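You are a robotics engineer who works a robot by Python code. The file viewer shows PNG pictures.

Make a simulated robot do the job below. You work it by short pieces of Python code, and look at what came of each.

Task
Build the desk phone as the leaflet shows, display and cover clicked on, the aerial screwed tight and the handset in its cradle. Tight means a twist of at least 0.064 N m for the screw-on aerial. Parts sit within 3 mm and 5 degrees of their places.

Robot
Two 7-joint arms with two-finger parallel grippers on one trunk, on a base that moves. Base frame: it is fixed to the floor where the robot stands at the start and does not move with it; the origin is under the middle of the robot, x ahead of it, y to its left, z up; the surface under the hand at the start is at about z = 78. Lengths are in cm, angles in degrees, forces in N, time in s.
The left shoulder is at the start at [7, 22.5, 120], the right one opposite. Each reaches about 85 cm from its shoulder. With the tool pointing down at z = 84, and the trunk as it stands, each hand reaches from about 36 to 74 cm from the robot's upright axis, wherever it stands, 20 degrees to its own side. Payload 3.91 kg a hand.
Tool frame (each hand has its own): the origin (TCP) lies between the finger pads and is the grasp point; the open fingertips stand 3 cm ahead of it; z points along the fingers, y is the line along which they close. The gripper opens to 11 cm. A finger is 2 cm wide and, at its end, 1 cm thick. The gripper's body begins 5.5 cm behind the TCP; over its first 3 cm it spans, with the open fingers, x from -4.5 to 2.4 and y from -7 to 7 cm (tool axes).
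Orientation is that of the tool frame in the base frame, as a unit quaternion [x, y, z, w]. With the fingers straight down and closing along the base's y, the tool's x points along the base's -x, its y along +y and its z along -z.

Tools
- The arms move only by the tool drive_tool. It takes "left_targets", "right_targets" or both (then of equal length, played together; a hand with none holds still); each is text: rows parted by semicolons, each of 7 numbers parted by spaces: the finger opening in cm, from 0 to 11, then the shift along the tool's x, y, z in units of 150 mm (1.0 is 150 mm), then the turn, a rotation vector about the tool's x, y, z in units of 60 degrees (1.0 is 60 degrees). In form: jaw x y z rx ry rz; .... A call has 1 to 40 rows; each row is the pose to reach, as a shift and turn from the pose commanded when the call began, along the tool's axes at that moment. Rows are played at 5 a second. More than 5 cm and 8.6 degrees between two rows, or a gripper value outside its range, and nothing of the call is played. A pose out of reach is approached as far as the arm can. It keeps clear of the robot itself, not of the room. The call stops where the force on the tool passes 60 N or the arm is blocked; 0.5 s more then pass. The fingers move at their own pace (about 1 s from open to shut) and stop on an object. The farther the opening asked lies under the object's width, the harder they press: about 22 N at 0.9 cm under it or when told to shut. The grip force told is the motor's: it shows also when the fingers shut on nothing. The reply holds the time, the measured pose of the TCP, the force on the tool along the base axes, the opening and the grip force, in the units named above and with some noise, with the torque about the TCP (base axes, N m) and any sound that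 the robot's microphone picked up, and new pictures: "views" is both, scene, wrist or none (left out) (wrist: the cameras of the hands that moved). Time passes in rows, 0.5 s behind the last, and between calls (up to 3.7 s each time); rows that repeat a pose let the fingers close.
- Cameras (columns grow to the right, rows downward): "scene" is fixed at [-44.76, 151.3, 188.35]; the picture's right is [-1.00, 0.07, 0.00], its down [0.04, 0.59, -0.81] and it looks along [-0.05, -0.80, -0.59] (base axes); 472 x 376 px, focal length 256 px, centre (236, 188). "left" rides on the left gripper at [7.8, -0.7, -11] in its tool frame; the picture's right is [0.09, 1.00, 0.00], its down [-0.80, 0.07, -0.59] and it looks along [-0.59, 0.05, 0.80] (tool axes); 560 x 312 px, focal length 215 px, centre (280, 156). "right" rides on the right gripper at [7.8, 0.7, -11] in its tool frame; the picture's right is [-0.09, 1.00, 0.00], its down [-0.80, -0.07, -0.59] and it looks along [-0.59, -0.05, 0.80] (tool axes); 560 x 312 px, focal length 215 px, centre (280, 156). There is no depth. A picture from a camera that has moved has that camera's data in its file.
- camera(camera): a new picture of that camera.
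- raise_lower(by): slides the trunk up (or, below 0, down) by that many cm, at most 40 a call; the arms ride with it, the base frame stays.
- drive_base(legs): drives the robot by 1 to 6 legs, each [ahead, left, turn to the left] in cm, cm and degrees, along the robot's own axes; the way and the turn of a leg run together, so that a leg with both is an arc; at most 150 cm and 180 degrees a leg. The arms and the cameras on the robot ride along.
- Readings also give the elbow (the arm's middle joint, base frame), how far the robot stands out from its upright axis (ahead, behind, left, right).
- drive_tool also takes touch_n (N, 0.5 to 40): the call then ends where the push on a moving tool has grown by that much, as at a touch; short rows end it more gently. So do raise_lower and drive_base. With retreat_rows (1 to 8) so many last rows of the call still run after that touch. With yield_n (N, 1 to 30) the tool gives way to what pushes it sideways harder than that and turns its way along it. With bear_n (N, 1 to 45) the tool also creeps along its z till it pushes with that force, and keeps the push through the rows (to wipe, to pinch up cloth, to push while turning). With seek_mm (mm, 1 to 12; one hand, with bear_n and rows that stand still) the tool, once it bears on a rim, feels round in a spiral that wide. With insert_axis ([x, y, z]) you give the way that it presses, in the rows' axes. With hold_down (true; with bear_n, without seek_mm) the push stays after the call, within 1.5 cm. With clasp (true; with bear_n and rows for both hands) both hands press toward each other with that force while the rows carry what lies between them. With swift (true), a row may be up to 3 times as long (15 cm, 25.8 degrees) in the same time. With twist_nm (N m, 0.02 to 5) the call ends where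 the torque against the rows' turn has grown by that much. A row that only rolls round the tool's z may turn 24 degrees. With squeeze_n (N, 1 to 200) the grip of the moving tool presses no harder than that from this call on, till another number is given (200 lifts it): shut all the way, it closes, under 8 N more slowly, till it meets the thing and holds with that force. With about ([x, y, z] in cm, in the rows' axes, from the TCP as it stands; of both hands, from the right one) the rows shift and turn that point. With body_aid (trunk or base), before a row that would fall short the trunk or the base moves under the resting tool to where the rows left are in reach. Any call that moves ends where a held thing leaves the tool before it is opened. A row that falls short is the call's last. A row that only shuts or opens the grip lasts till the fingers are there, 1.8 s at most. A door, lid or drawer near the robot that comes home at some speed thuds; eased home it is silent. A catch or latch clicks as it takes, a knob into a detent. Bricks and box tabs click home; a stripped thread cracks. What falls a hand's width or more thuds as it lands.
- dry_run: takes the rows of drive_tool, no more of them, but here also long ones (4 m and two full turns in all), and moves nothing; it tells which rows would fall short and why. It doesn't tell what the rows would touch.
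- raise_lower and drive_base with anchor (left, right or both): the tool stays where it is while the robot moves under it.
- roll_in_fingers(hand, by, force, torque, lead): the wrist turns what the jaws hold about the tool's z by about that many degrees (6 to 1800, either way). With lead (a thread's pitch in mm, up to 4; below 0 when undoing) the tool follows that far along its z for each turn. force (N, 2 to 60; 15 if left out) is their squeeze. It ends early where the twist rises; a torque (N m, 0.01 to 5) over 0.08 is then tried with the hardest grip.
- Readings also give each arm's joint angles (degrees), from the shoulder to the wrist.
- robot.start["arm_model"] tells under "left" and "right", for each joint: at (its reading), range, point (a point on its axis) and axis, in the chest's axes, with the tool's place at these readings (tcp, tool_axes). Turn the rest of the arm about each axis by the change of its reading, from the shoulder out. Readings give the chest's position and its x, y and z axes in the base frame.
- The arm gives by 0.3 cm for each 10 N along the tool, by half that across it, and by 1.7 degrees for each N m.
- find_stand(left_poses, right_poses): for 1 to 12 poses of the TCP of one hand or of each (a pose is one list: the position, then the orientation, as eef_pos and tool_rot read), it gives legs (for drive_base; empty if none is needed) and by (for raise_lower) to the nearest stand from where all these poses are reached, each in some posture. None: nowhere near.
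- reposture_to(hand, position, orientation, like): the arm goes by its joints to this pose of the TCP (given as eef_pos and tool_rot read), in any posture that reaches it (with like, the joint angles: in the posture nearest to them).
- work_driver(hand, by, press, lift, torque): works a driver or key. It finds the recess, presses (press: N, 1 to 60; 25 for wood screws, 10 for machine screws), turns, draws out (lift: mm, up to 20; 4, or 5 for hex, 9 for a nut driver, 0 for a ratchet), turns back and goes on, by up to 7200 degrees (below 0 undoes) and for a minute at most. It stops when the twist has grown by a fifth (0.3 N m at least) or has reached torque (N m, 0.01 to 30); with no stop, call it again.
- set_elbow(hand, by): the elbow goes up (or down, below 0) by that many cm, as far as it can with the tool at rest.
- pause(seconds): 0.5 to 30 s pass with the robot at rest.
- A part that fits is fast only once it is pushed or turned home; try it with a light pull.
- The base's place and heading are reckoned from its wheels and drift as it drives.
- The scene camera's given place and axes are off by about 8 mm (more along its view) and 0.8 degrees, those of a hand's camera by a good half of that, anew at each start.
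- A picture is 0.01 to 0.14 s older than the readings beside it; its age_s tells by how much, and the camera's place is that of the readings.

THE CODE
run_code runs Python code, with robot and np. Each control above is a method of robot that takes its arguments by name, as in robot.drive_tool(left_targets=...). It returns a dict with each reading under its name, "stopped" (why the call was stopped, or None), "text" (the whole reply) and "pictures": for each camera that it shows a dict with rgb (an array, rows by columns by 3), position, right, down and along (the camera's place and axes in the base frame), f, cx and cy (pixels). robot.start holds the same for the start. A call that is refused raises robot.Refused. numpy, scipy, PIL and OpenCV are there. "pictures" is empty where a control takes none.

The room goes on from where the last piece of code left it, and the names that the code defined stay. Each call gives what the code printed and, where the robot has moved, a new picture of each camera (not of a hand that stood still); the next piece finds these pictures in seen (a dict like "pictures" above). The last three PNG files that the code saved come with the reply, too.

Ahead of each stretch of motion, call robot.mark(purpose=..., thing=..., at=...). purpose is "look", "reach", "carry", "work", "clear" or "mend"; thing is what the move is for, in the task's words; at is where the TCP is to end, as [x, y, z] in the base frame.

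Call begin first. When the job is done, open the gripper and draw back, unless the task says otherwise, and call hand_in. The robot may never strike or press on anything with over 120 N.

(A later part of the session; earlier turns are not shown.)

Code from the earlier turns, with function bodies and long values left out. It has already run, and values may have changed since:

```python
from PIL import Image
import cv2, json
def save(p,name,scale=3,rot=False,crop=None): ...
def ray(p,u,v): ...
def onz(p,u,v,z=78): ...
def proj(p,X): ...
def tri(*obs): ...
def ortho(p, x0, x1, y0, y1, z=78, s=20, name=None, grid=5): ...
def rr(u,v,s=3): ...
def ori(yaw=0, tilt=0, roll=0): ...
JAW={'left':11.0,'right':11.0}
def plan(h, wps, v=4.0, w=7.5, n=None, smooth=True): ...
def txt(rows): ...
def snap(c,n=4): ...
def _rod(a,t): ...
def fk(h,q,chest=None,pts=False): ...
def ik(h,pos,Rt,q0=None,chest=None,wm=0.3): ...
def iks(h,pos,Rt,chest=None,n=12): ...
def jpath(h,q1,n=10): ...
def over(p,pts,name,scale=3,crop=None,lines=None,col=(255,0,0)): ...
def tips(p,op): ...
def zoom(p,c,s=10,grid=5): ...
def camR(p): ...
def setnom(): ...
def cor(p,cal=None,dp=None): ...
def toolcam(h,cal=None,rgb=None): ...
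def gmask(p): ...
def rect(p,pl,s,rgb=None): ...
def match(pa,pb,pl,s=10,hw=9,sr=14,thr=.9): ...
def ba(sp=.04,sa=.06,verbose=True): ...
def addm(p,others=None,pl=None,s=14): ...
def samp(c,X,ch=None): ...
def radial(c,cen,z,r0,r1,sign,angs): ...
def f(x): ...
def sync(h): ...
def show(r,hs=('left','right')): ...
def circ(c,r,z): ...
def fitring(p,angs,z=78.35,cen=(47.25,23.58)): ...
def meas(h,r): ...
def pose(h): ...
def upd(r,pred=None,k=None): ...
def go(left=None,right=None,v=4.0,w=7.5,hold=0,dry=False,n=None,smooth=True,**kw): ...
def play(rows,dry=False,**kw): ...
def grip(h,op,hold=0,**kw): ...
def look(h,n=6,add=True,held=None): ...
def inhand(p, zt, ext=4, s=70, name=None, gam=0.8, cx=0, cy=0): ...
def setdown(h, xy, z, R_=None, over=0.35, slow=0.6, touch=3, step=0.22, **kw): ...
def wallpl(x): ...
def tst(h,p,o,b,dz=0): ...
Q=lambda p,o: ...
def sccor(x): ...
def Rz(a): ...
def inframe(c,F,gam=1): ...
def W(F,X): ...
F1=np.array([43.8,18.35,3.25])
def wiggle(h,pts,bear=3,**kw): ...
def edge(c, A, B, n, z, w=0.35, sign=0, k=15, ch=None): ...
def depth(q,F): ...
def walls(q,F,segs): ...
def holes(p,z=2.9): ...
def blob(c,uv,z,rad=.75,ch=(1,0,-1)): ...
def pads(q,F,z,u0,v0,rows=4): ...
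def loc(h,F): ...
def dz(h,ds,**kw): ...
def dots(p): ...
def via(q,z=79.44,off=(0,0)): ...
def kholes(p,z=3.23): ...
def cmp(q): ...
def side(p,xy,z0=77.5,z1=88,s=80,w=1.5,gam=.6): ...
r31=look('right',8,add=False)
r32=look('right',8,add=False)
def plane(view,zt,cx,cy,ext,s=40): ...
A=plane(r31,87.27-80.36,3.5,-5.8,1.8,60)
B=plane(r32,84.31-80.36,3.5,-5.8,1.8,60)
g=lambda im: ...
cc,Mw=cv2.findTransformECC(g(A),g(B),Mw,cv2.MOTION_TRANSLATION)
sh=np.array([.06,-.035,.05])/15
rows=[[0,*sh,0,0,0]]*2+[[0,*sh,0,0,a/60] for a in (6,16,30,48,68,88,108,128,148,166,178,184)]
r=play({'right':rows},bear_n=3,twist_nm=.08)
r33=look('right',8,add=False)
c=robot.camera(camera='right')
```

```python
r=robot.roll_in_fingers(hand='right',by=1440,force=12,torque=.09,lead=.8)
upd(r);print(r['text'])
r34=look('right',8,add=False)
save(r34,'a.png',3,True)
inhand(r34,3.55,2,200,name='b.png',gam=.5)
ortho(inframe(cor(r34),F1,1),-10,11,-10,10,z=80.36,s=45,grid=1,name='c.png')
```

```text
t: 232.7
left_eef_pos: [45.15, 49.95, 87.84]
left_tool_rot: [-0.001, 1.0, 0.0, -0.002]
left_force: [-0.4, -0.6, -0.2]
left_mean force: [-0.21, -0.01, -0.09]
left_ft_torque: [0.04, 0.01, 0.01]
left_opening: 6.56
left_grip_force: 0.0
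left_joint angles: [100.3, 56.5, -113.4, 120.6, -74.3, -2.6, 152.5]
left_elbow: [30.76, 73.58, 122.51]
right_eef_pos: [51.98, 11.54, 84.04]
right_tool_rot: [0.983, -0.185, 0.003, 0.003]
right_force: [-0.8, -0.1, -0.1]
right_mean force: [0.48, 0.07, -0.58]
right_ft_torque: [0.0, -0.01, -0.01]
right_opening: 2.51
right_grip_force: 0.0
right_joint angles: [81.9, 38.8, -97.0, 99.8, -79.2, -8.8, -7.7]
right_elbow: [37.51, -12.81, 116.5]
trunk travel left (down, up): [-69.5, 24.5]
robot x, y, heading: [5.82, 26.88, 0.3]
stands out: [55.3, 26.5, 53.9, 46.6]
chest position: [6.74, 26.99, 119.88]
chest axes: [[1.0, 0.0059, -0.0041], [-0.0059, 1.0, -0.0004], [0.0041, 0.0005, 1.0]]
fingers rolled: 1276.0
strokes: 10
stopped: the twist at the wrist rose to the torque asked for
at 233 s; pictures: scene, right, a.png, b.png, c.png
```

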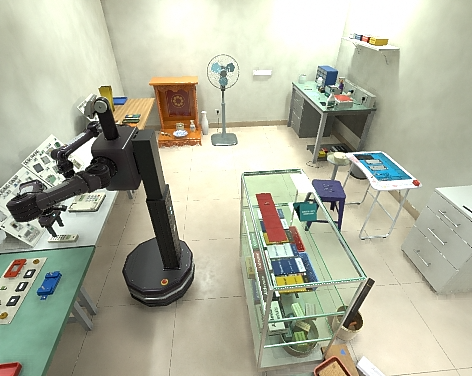

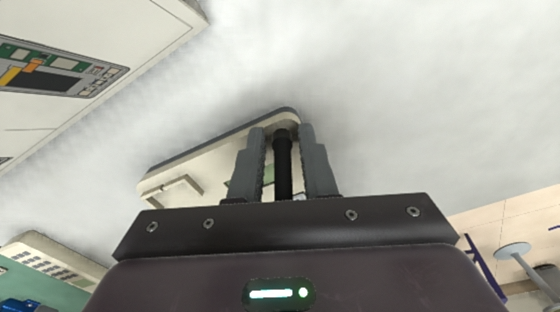

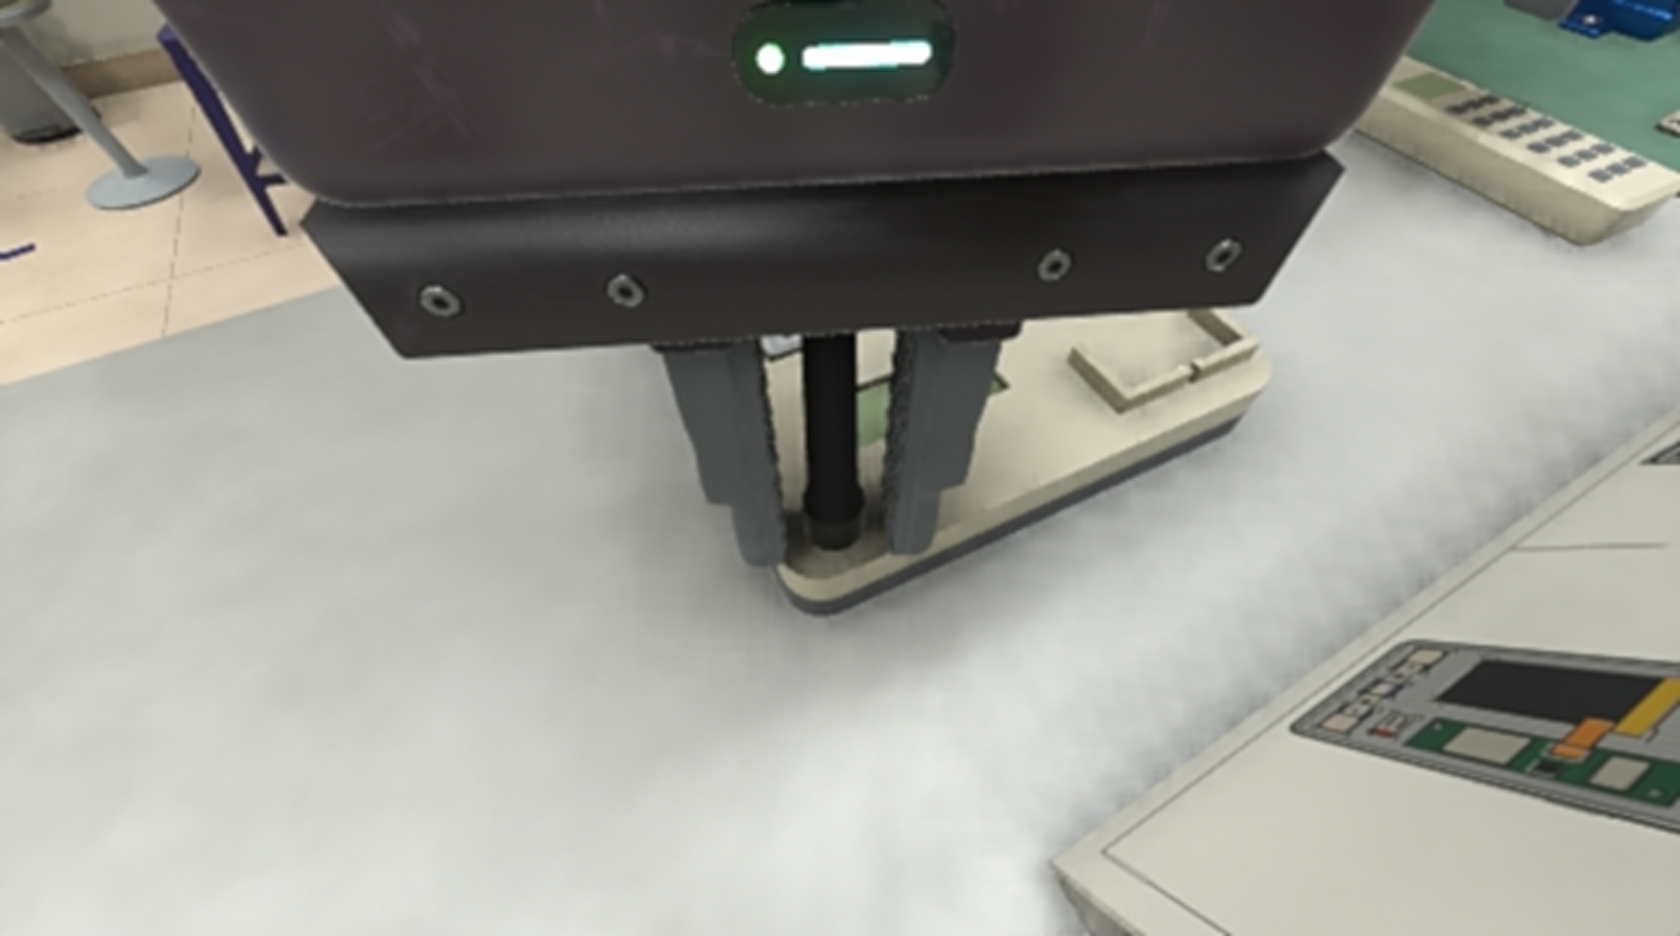

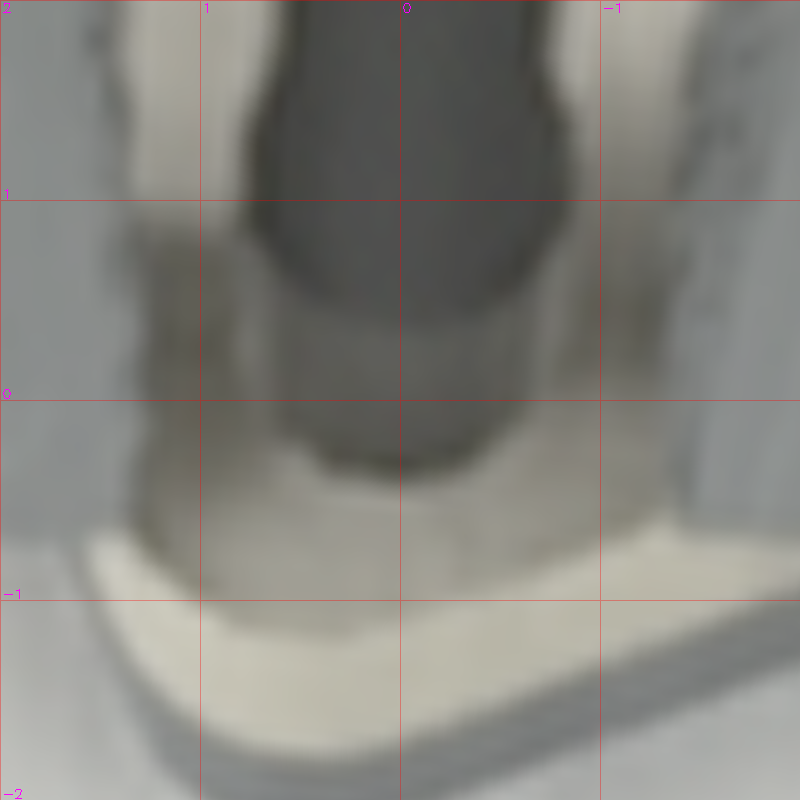

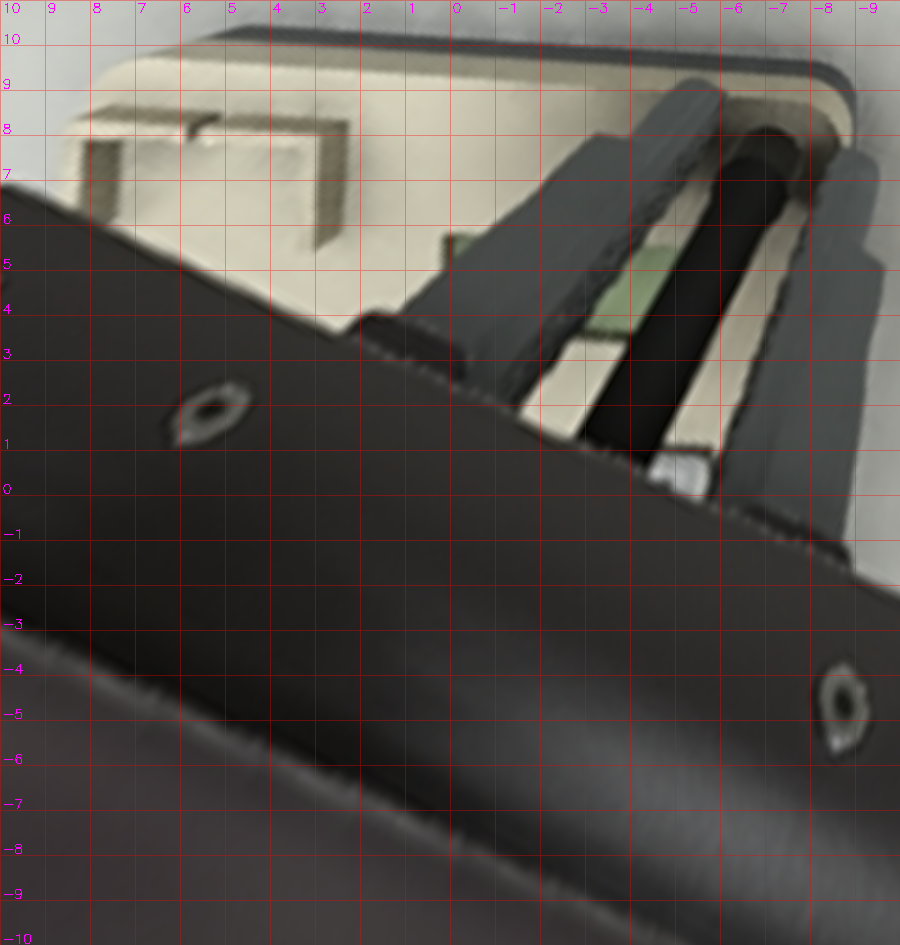

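```python
JAW['right']=2.45
p0,R0=pose('right');tg=p0+R0.apply([-.36,0,0])
robot.mark(purpose='work',thing='aerial',at=[float(x) for x in tg])
r=play({'right':[[2.45,-.36/15,0,0,0,0,0],[0,-.36/15,0,0,0,0,0]]},squeeze_n=16)
r35=look('right',8,add=False)
inhand(r35,3.68,2,200,name='b.png',gam=.5)
r=play({'right':[[0,0,0,0,0,0,a/60] for a in np.arange(1,11)*.6]},twist_nm=.1)
print(r['text'])
r36=look('right',8,add=False)
save(r35,'a.png',3,True);save(r36,'c.png',3,True)
```

```text
t 234.3 stopped: None
  right [51.64 11.77 84.02] ytr [158.7  -0.4   0.3] F [-0.9, -1.4, 1.9] T [0.01, -0.01, -0.01] open 1.49 grip 13.5 q [ 84.  39. -99. 101. -78.  -8.  -6.]
   meas-pred [ 0.08 -0.01  0.12] [-0.01  0.09  0.03]
t 236.7 stopped: stopped in row 6 (right hand): the torque grew by the amount asked; the commanded pose is now the measured one
  right [51.66 11.83 84.1 ] ytr [155.9  -0.6   0.3] F [1.8, -1.0, 0.4] T [0.0, -0.02, -0.01] open 1.49 grip 13.3 q [  89.   38. -106.  102.  -74.   -5.   -2.]
  > stopped in row 6 (right hand): the torque grew by the amount asked; the commanded pose is now the measured one
   meas-pred [0.02 0.06 0.08] [-0.04 -0.22 -2.73]
t: 236.7
left_eef_pos: [45.15, 49.93, 87.84]
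left_tool_rot: [-0.001, 1.0, 0.0, -0.002]
left_force: [-0.2, -0.3, -0.4]
left_ft_torque: [0.01, 0.04, 0.0]
left_opening: 6.56
left_grip_force: 0.0
left_joint angles: [100.4, 56.5, -113.3, 120.7, -74.4, -2.5, 152.5]
left_elbow: [30.76, 73.58, 122.51]
right_eef_pos: [51.6, 11.76, 84.1]
right_tool_rot: [0.978, -0.208, 0.005, 0.003]
right_force: [1.8, -1.0, 0.4]
right_ft_torque: [0.0, -0.02, -0.01]
right_opening: 1.49
right_grip_force: 13.3
right_joint angles: [88.9, 37.8, -106.0, 101.9, -73.9, -5.1, -2.0]
right_elbow: [38.23, -12.25, 118.87]
right joints allow a turn about the tool's z of: [170.0, -180.0]
trunk travel left (down, up): [-69.4, 24.6]
robot x, y, heading: [5.82, 26.88, 0.3]
stands out: [54.7, 26.5, 53.8, 46.6]
chest position: [6.63, 26.82, 119.83]
chest axes: [[1.0, 0.0059, -0.0042], [-0.0059, 1.0, -0.0002], [0.0042, 0.0002, 1.0]]
stopped in row 6 (right hand): the torque grew by the amount asked; the commanded pose is now the measured one
at 237 s; pictures: scene, right, b.png, a.png, c.png
```

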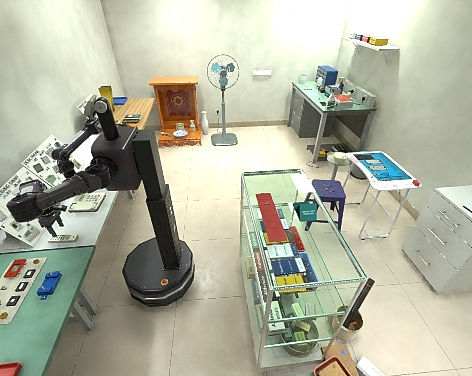

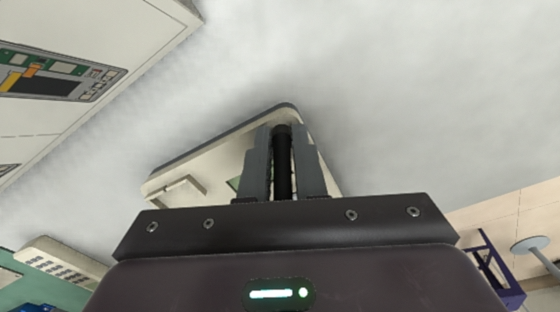

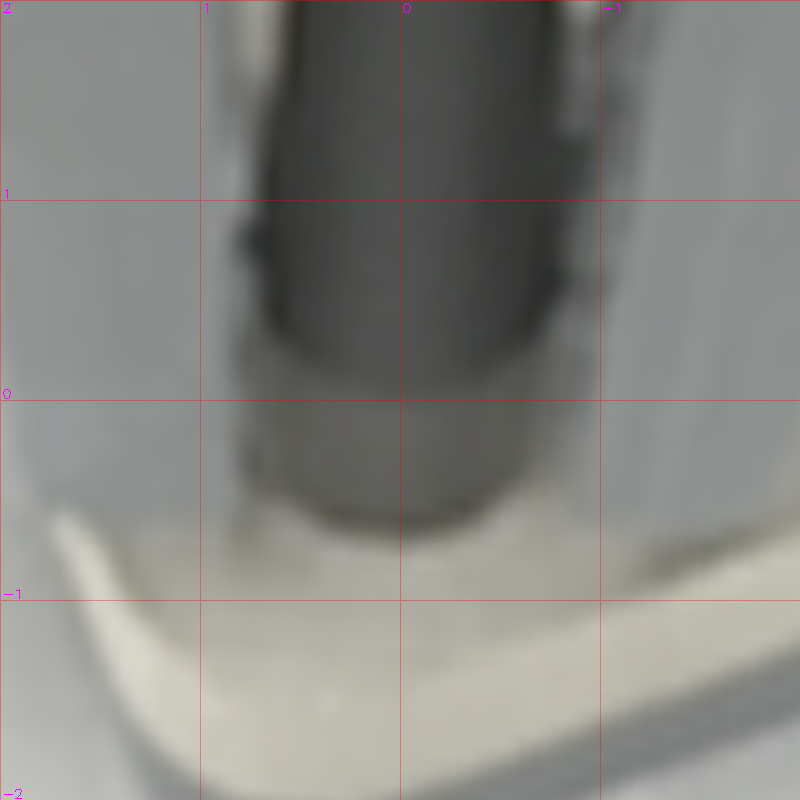

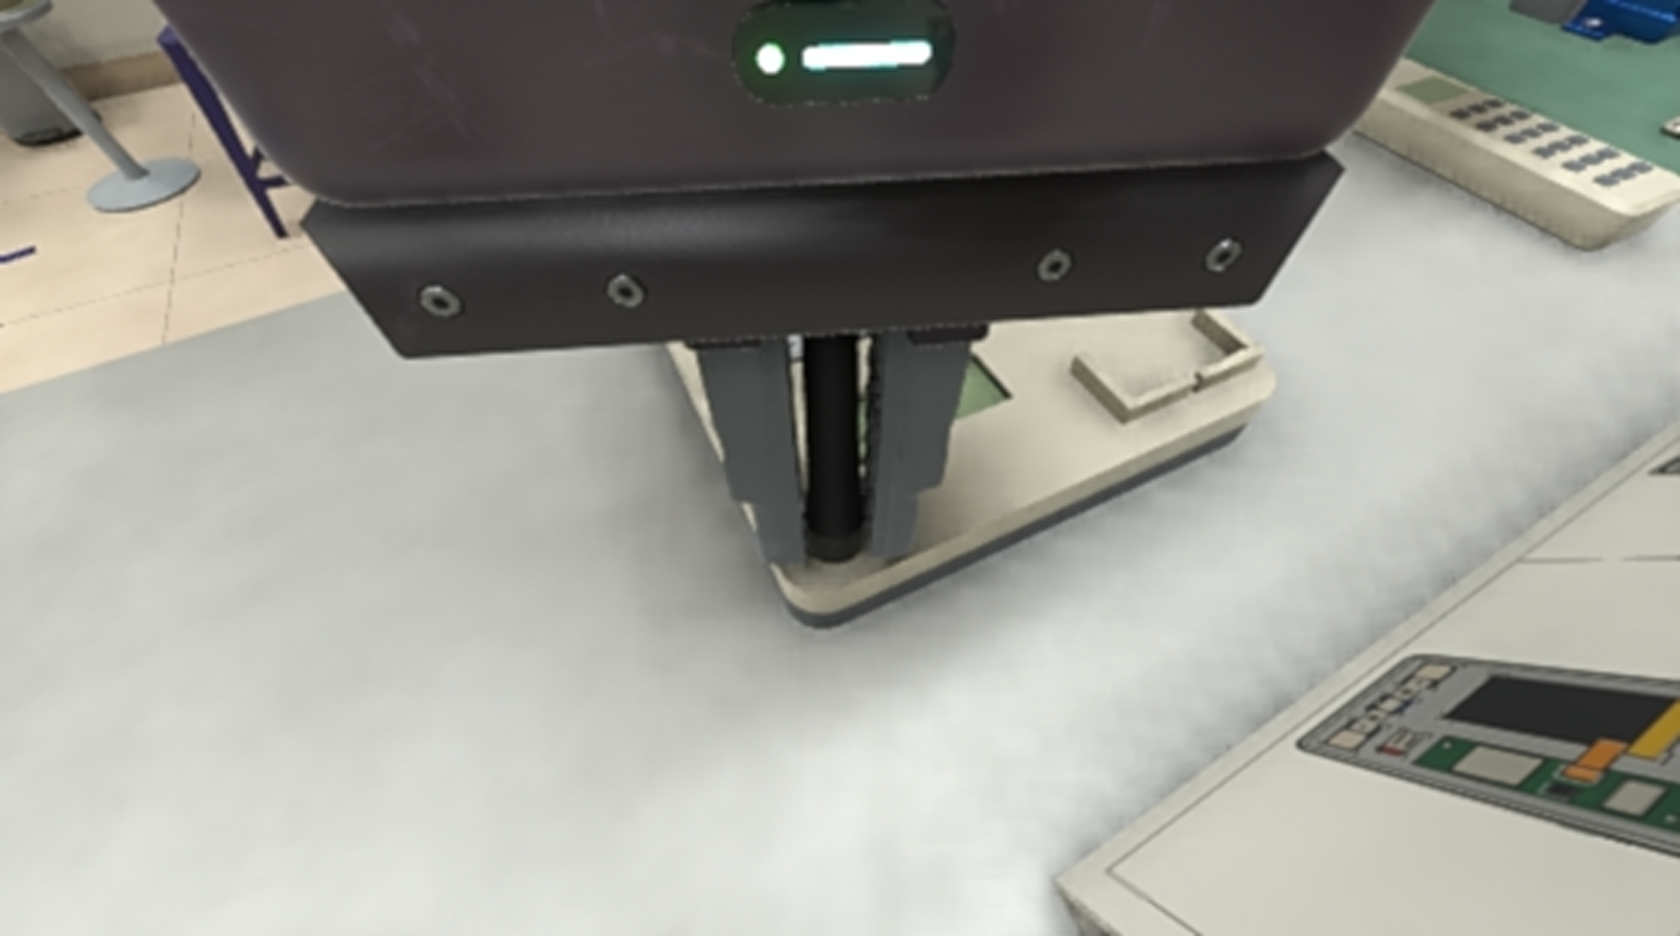

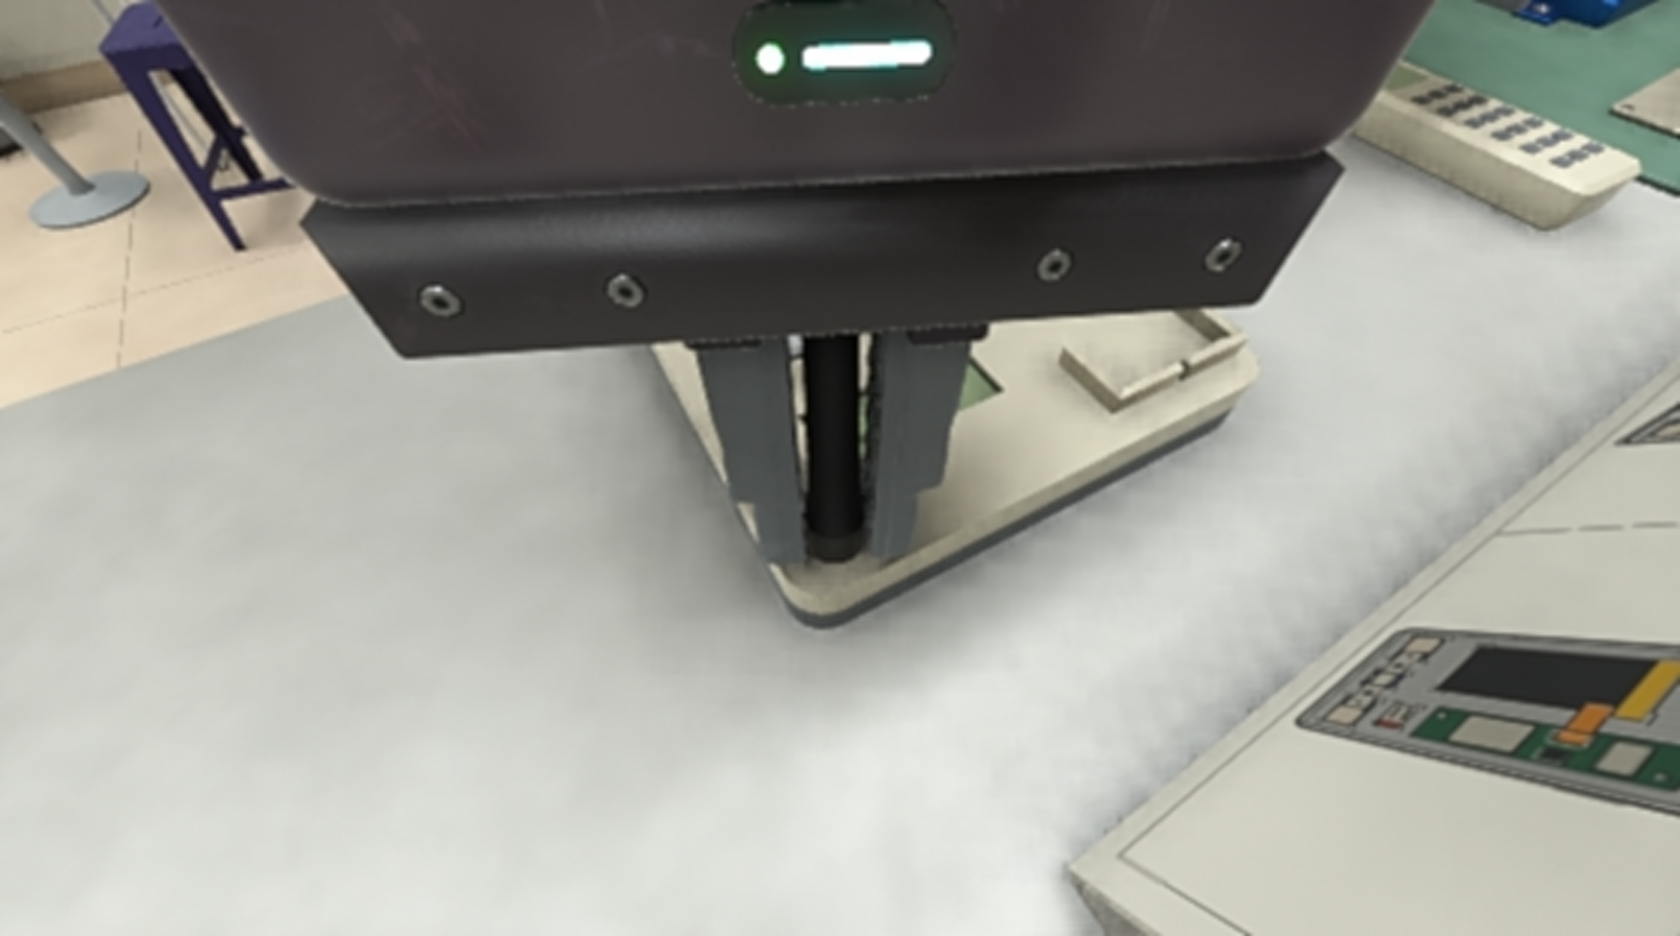

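```python
for v in (r32,r35,r36):
    c=inframe(cor(v),F1,1)
    u0=9.15 if v is r32 else None
    es=[]
    for vv in (-2,1,4,6.3):
        uu=u0 or 9.3+vv*.058
        es.append(uu+edge(c,(uu,vv-.5),(uu,vv+.5),(1,0),80.36,w=.3,sign=-1))
    print(np.round(es,2),np.degrees(np.polyfit([-2,1,4,6.3],es,1)[0]))
l17=look('left',10,add=False);print(pose('left'))
ortho(cor(l17),35,55,45,55,z=80.2,s=50,grid=1,name='a.png')
save(r36,'b.png',12,True,crop=(5,225,120,300))
```

```text
[9.15 9.16 9.18 9.18] 0.2130737378156979
[9.18 9.38 9.56 9.7 ] 3.5927971985520615
[9.18 9.38 9.57 9.72] 3.6988626653851293
(array([45.15, 49.89, 87.92]), Rotation.from_matrix(array([[-1., -0., -0.],
                            [-0.,  1., -0.],
                            [ 0., -0., -1.]])))
at 237 s; pictures: a.png, b.png
```

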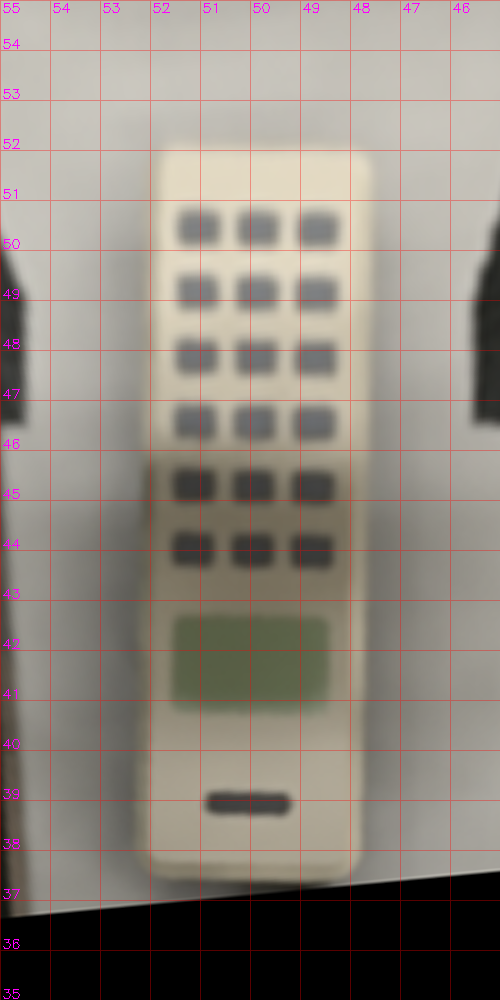

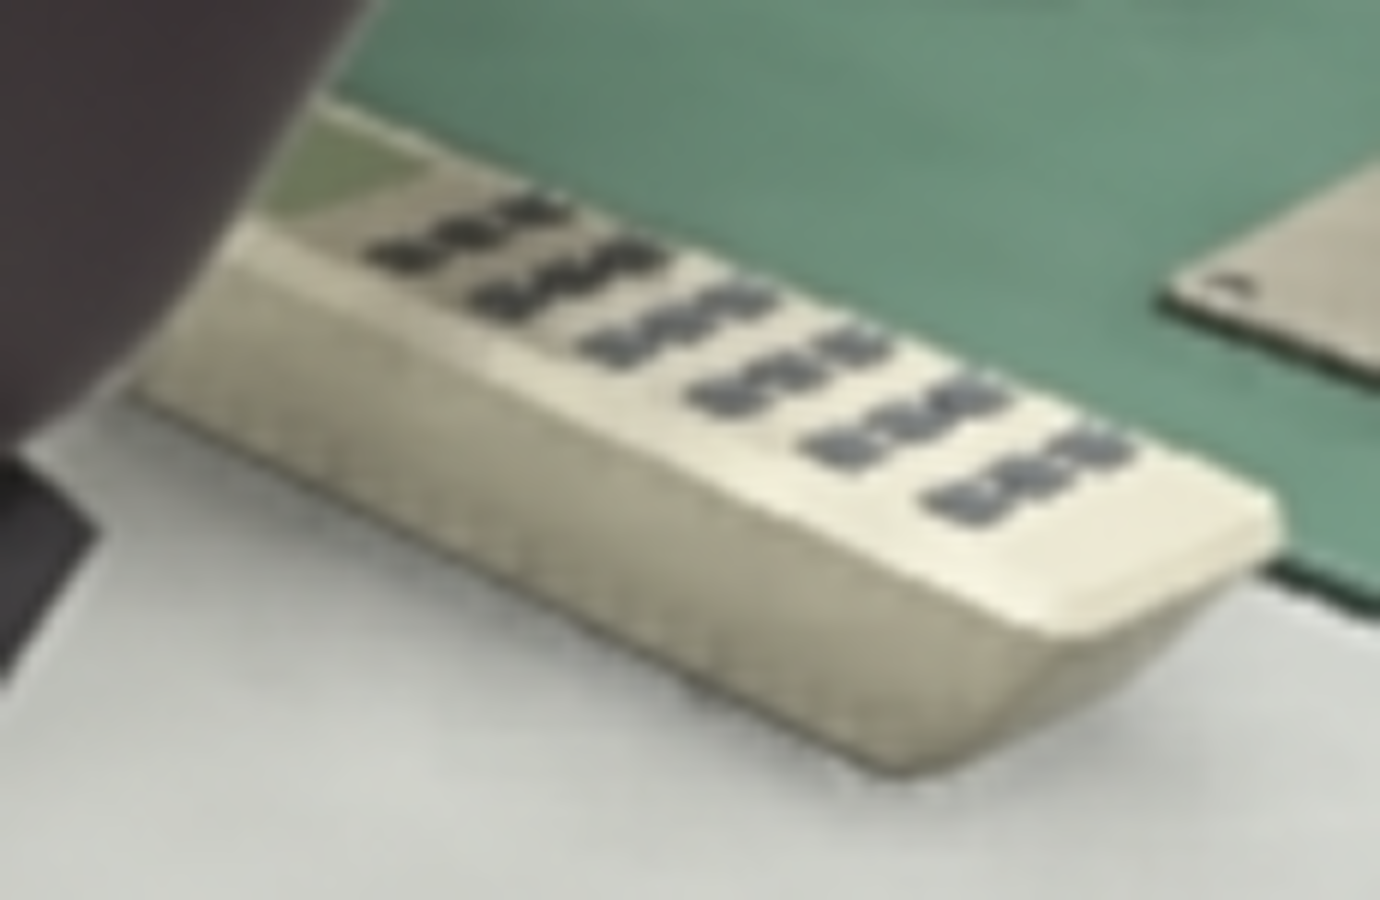

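```python
cl=cor(l17);cr=cor(r36)
for (px,py),(x,y) in [((970,500),(50.4,48.65)),((1100,452),(50.43,51.02)),((405,255),(43.97,48.77)),((620,348),(46.55,48.72))]:
    uv=proj(cl,np.array([x,y,80.2]));print(tri((cl,*uv),(cr,120-px/12,300-py/12)))
o,d=ray(cr,120-900/12,300-778/12);print(o+d*(78-o[2])/d[2])
o,d=ray(cr,120-400/12,300-535/12);print(o+d*(78-o[2])/d[2])
o,d=ray(cr,120-700/12,300-478/12);print(o+d*(47.7-o[1])/d[1])
for z in (79.8,80.0,80.2):
    e=lambda A,B,n,s:edge(cl,A,B,n,z,w=.5,sign=s,ch=(1,0,-1))
    print(z,'far',52.1+e((52.1,48.8),(52.1,50.8),(1,0),-1),'near',37.4+edge(cl,(37.4,49.6),(37.4,51.3),(1,0),z,w=.2,sign=1),
      'L',[round(52.1+e((x,52.1),(x+2,52.1),(0,1),-1),2) for x in(38.5,44,49)],'R',[round(47.7+e((x,47.7),(x+2,47.7),(0,1),1),2) for x in(38.5,44,49)])
pts=[blob(cl,(x,y),80.2,rad=.6,ch=(-1,-1,-1)) for x,y in[(50.4,49.85),(49.13,49.87),(47.85,49.88),(46.55,49.9),(45.27,49.93),(44,49.95)]]+[blob(cl,(38.93,50.03),80.2,rad=1.05,ch=(-1,-1,-1))]
pts=np.array(pts);print(pts,np.degrees(np.polyfit(pts[:,0],pts[:,1],1)[0]))
```

```text
(array([50.53, 48.65, 80.04]), [array([0. , 0.1]), array([ 0.2, -0. ])])
(array([50.63, 51.05, 79.98]), [array([0.1, 0.4]), array([ 0.5, -0.1])])
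(array([44.02, 48.76, 80.02]), [array([-0.1, -0.1]), array([-0.1,  0. ])])
(array([46.66, 48.72, 80.02]), [array([0.1, 0.1]), array([ 0.1, -0. ])])
[52.19 47.41 78.  ]
[46.39 47.35 78.  ]
[48.53 47.7  79.61]
79.8 far 52.33571428571429 near 37.402857142857144 L [np.float64(52.33), np.float64(52.15), np.float64(52.12)] R [np.float64(47.71), np.float64(47.63), np.float64(47.52)]
80.0 far 52.17857142857143 near 37.39714285714285 L [np.float64(52.29), np.float64(52.14), np.float64(52.09)] R [np.float64(47.73), np.float64(47.64), np.float64(47.54)]
80.2 far 52.02142857142857 near 37.394285714285715 L [np.float64(52.26), np.float64(52.11), np.float64(52.06)] R [np.float64(47.74), np.float64(47.65), np.float64(47.56)]
[[50.41 49.84]
 [49.11 49.86]
 [47.84 49.87]
 [46.48 49.9 ]
 [45.24 49.93]
 [43.99 49.94]
 [38.93 50.04]] -1.0261205881628228
at 237 s; pictures: none, as the robot has not moved
```

```python
robot.mark(purpose='clear',thing='aerial',at=[41,-2,94.5])
r=grip('right',5)
p0,R0=pose('right')
wp=[([p0[0],p0[1],90],None,None),([p0[0],p0[1],93.8],None,None),([49.5,9,94.8],None,None),([41,-2,94.5],ori(156),None)]
if go(right=wp,v=3,dry=True): r=go(right=wp,v=3)
robot.mark(purpose='reach',thing='handset',at=[44.88,49.92,81.6])
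r=go(left=[([44.88,49.92,84],ori(-1.03),None),([44.88,49.92,81.6],ori(-1.03),6.0)],v=1.6,hold=1)
r37=look('right',8,add=False);l18=look('left',8,add=False)
save(r37,'a.png',3,True)
ortho(cor(r37),32,56,7,31,z=80.36,s=40,grid=1,name='b.png')
inhand(l18,1.6,9,50,name='c.png')
```

```text
t 237.7 stopped: None
  right [51.66 11.84 84.1 ] ytr [156.   -0.6   0.3] F [-0.1, -0.2, 0.1] T [0.0, -0.04, -0.03] open 4.97 grip 0.1 q [  89.   38. -106.  102.  -74.   -5.   -2.]
  > right_mean force: [0.09, -0.58, -0.3]
   meas-pred [-0.01  0.02 -0.  ] [0.   0.08 0.01]
11 rows: every row is in reach
t 240.4 stopped: None
  right [41.04 -2.04 94.49] ytr [156.    0.   -0.1] F [-0.3, 0.4, -0.3] T [0.0, -0.05, 0.03] open 4.97 grip 0.1 q [ 126.   74. -127.  132.  -82.    6.  -10.]
   meas-pred [ 0.11 -0.11 -0.02] [ 0.2  -0.08 -0.04]
t 241.9 stopped: None
  left [44.9  49.86 81.61] ytr [-1.1 -0.1  0. ] F [0.6, 0.4, 0.8] T [0.01, -0.04, 0.02] open 6.06 grip 0.0 q [  92.   54. -116.  115.  -67.  -10.  148.]
   meas-pred [ 0.05 -0.18  0.02] [ 0.03  0.18 -0.09]
at 242 s; pictures: scene, right, left, a.png, b.png, c.png
```

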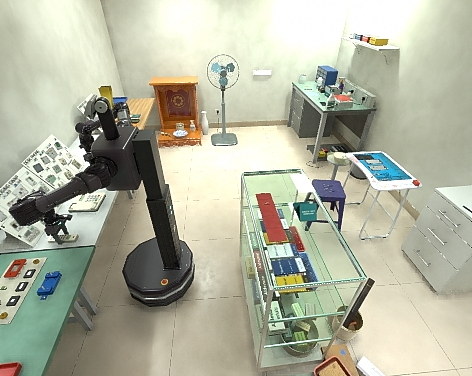

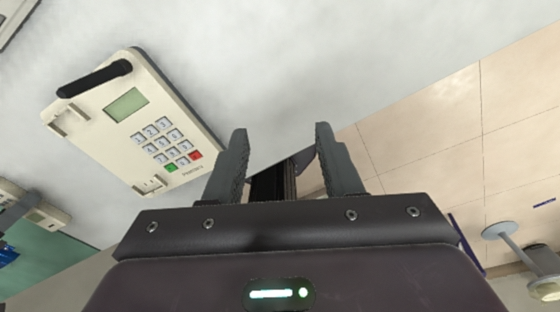

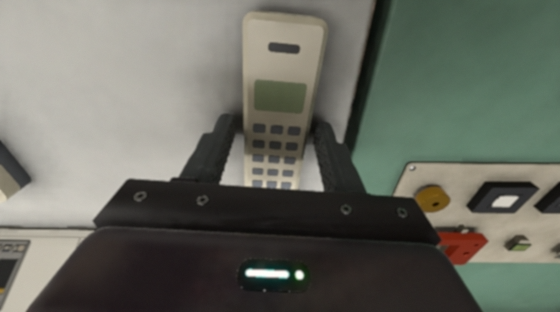

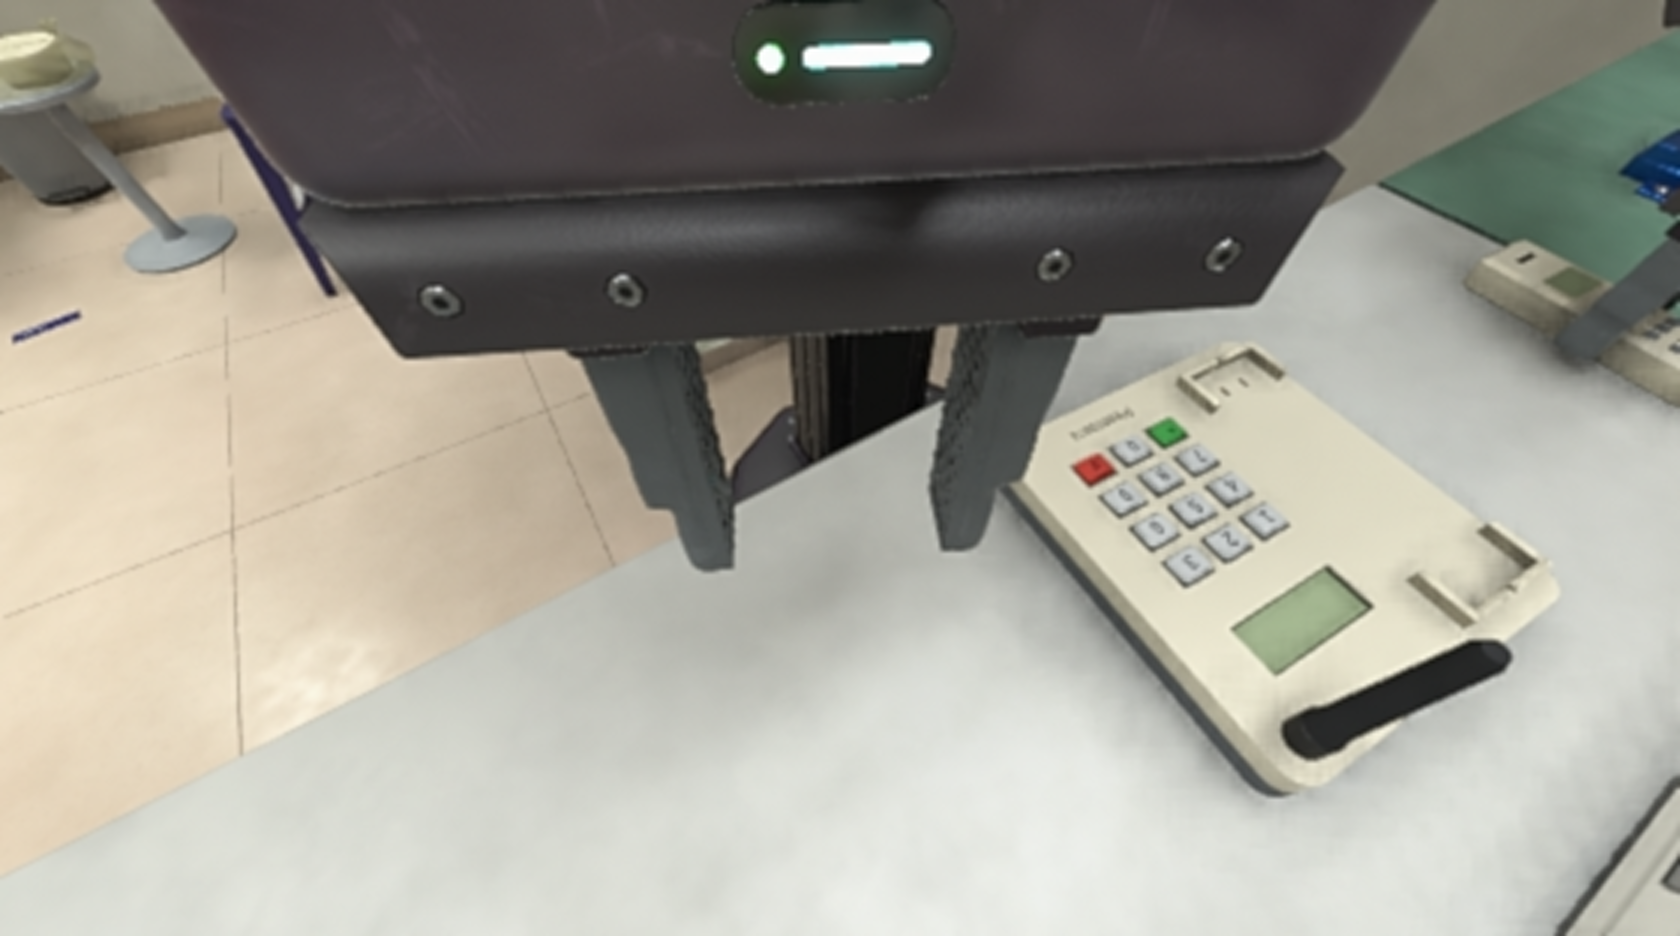

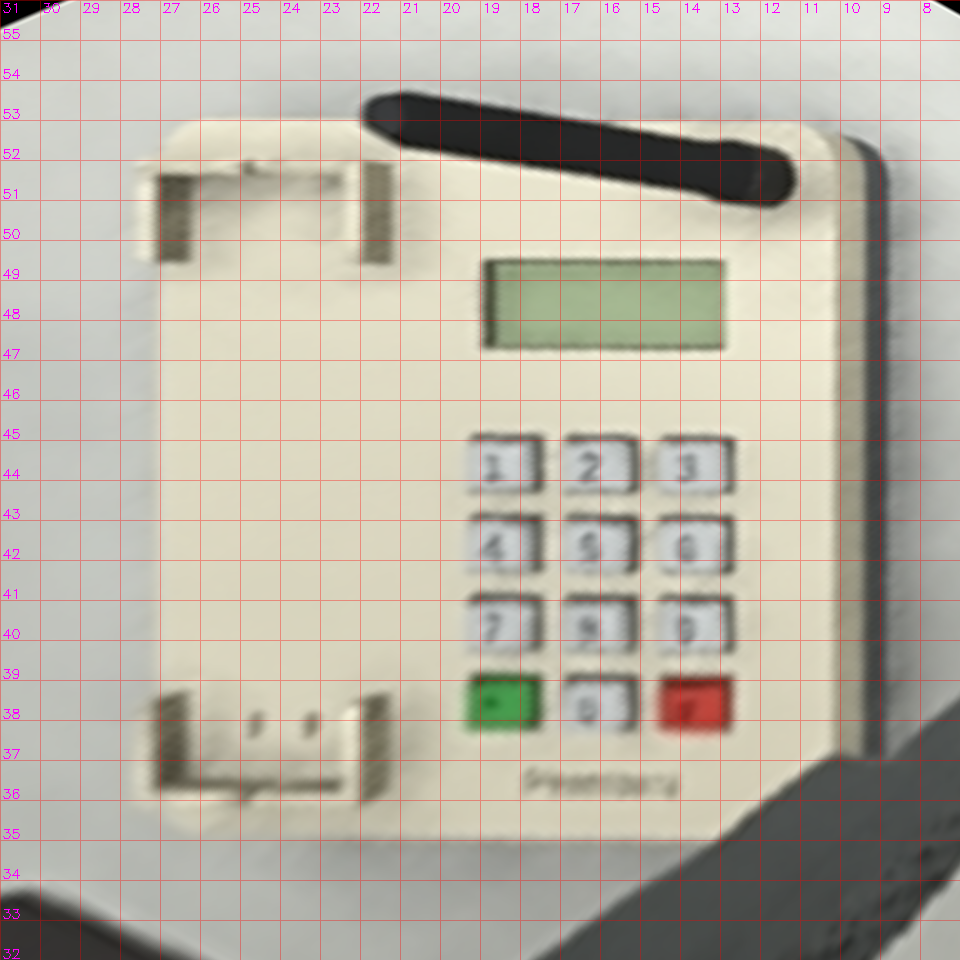

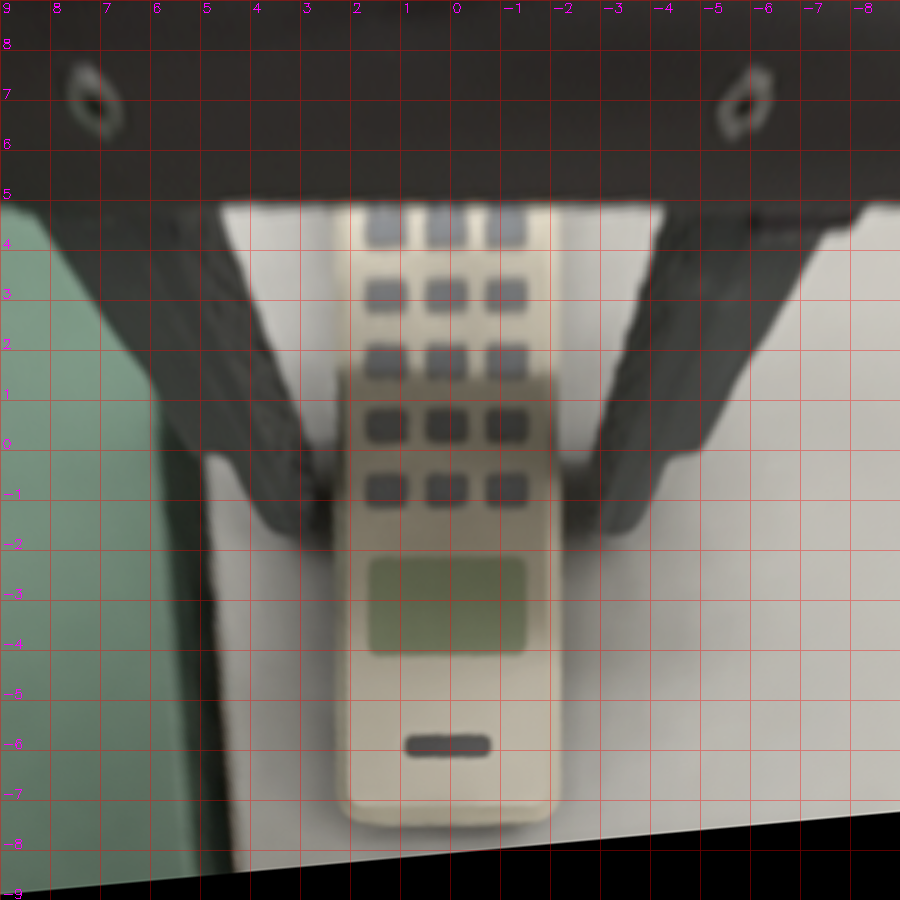

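```python
r=grip('left',0,squeeze_n=16)
l19=look('left',8,add=False);zg=pose('left')[0][2]
robot.mark(purpose='carry',thing='handset',at=[44.08,23.9,83.96])
wp=[([44.9,49.87,84],ori(-3),None),([44.8,46,87],ori(-35),None),([44.5,37,87.5],ori(-95),None),([44.2,27,87],ori(-160),None),([44.08,23.9,85.8],ori(-180.4),None)]
if go(left=wp,v=3,w=8,dry=True): r=go(left=wp,v=3,w=8,hold=2)
r38=look('right',8,add=False);l20=look('left',8,add=False)
save(l20,'a.png',3,True)
ortho(cor(l20),32,56,7,31,z=80.36,s=40,grid=1,name='b.png')
save(r38,'c.png',7,True,crop=(0,30,240,215))
```

```text
t 243.2 stopped: None
  left [44.93 49.8  81.65] ytr [-1.1 -0.   0. ] F [-0.2, -0.1, 0.3] T [-0.04, 0.03, 0.01] open 4.59 grip 13.1 q [  92.   54. -116.  116.  -67.  -10.  148.]
  > left_mean force: [0.04, 0.2, 0.02]
   meas-pred [ 0.09 -0.17  0.12] [ 0.09 -0.05 -0.15]
25 rows: every row is in reach
t 248.7 stopped: None
  left [44.1  23.87 85.84] ytr [179.7  -0.   -0.1] F [0.1, -1.2, -1.2] T [-0.01, -0.01, 0.04] open 4.59 grip 14.0 q [ 104.    3. -118.  103.  -60.    8.    8.]
  > left_mean force: [0.13, 0.27, -1.38]
   meas-pred [ 0.07 -0.08  0.12] [ 0.23 -0.12  0.19]
at 249 s; pictures: scene, left, a.png, b.png, c.png
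```

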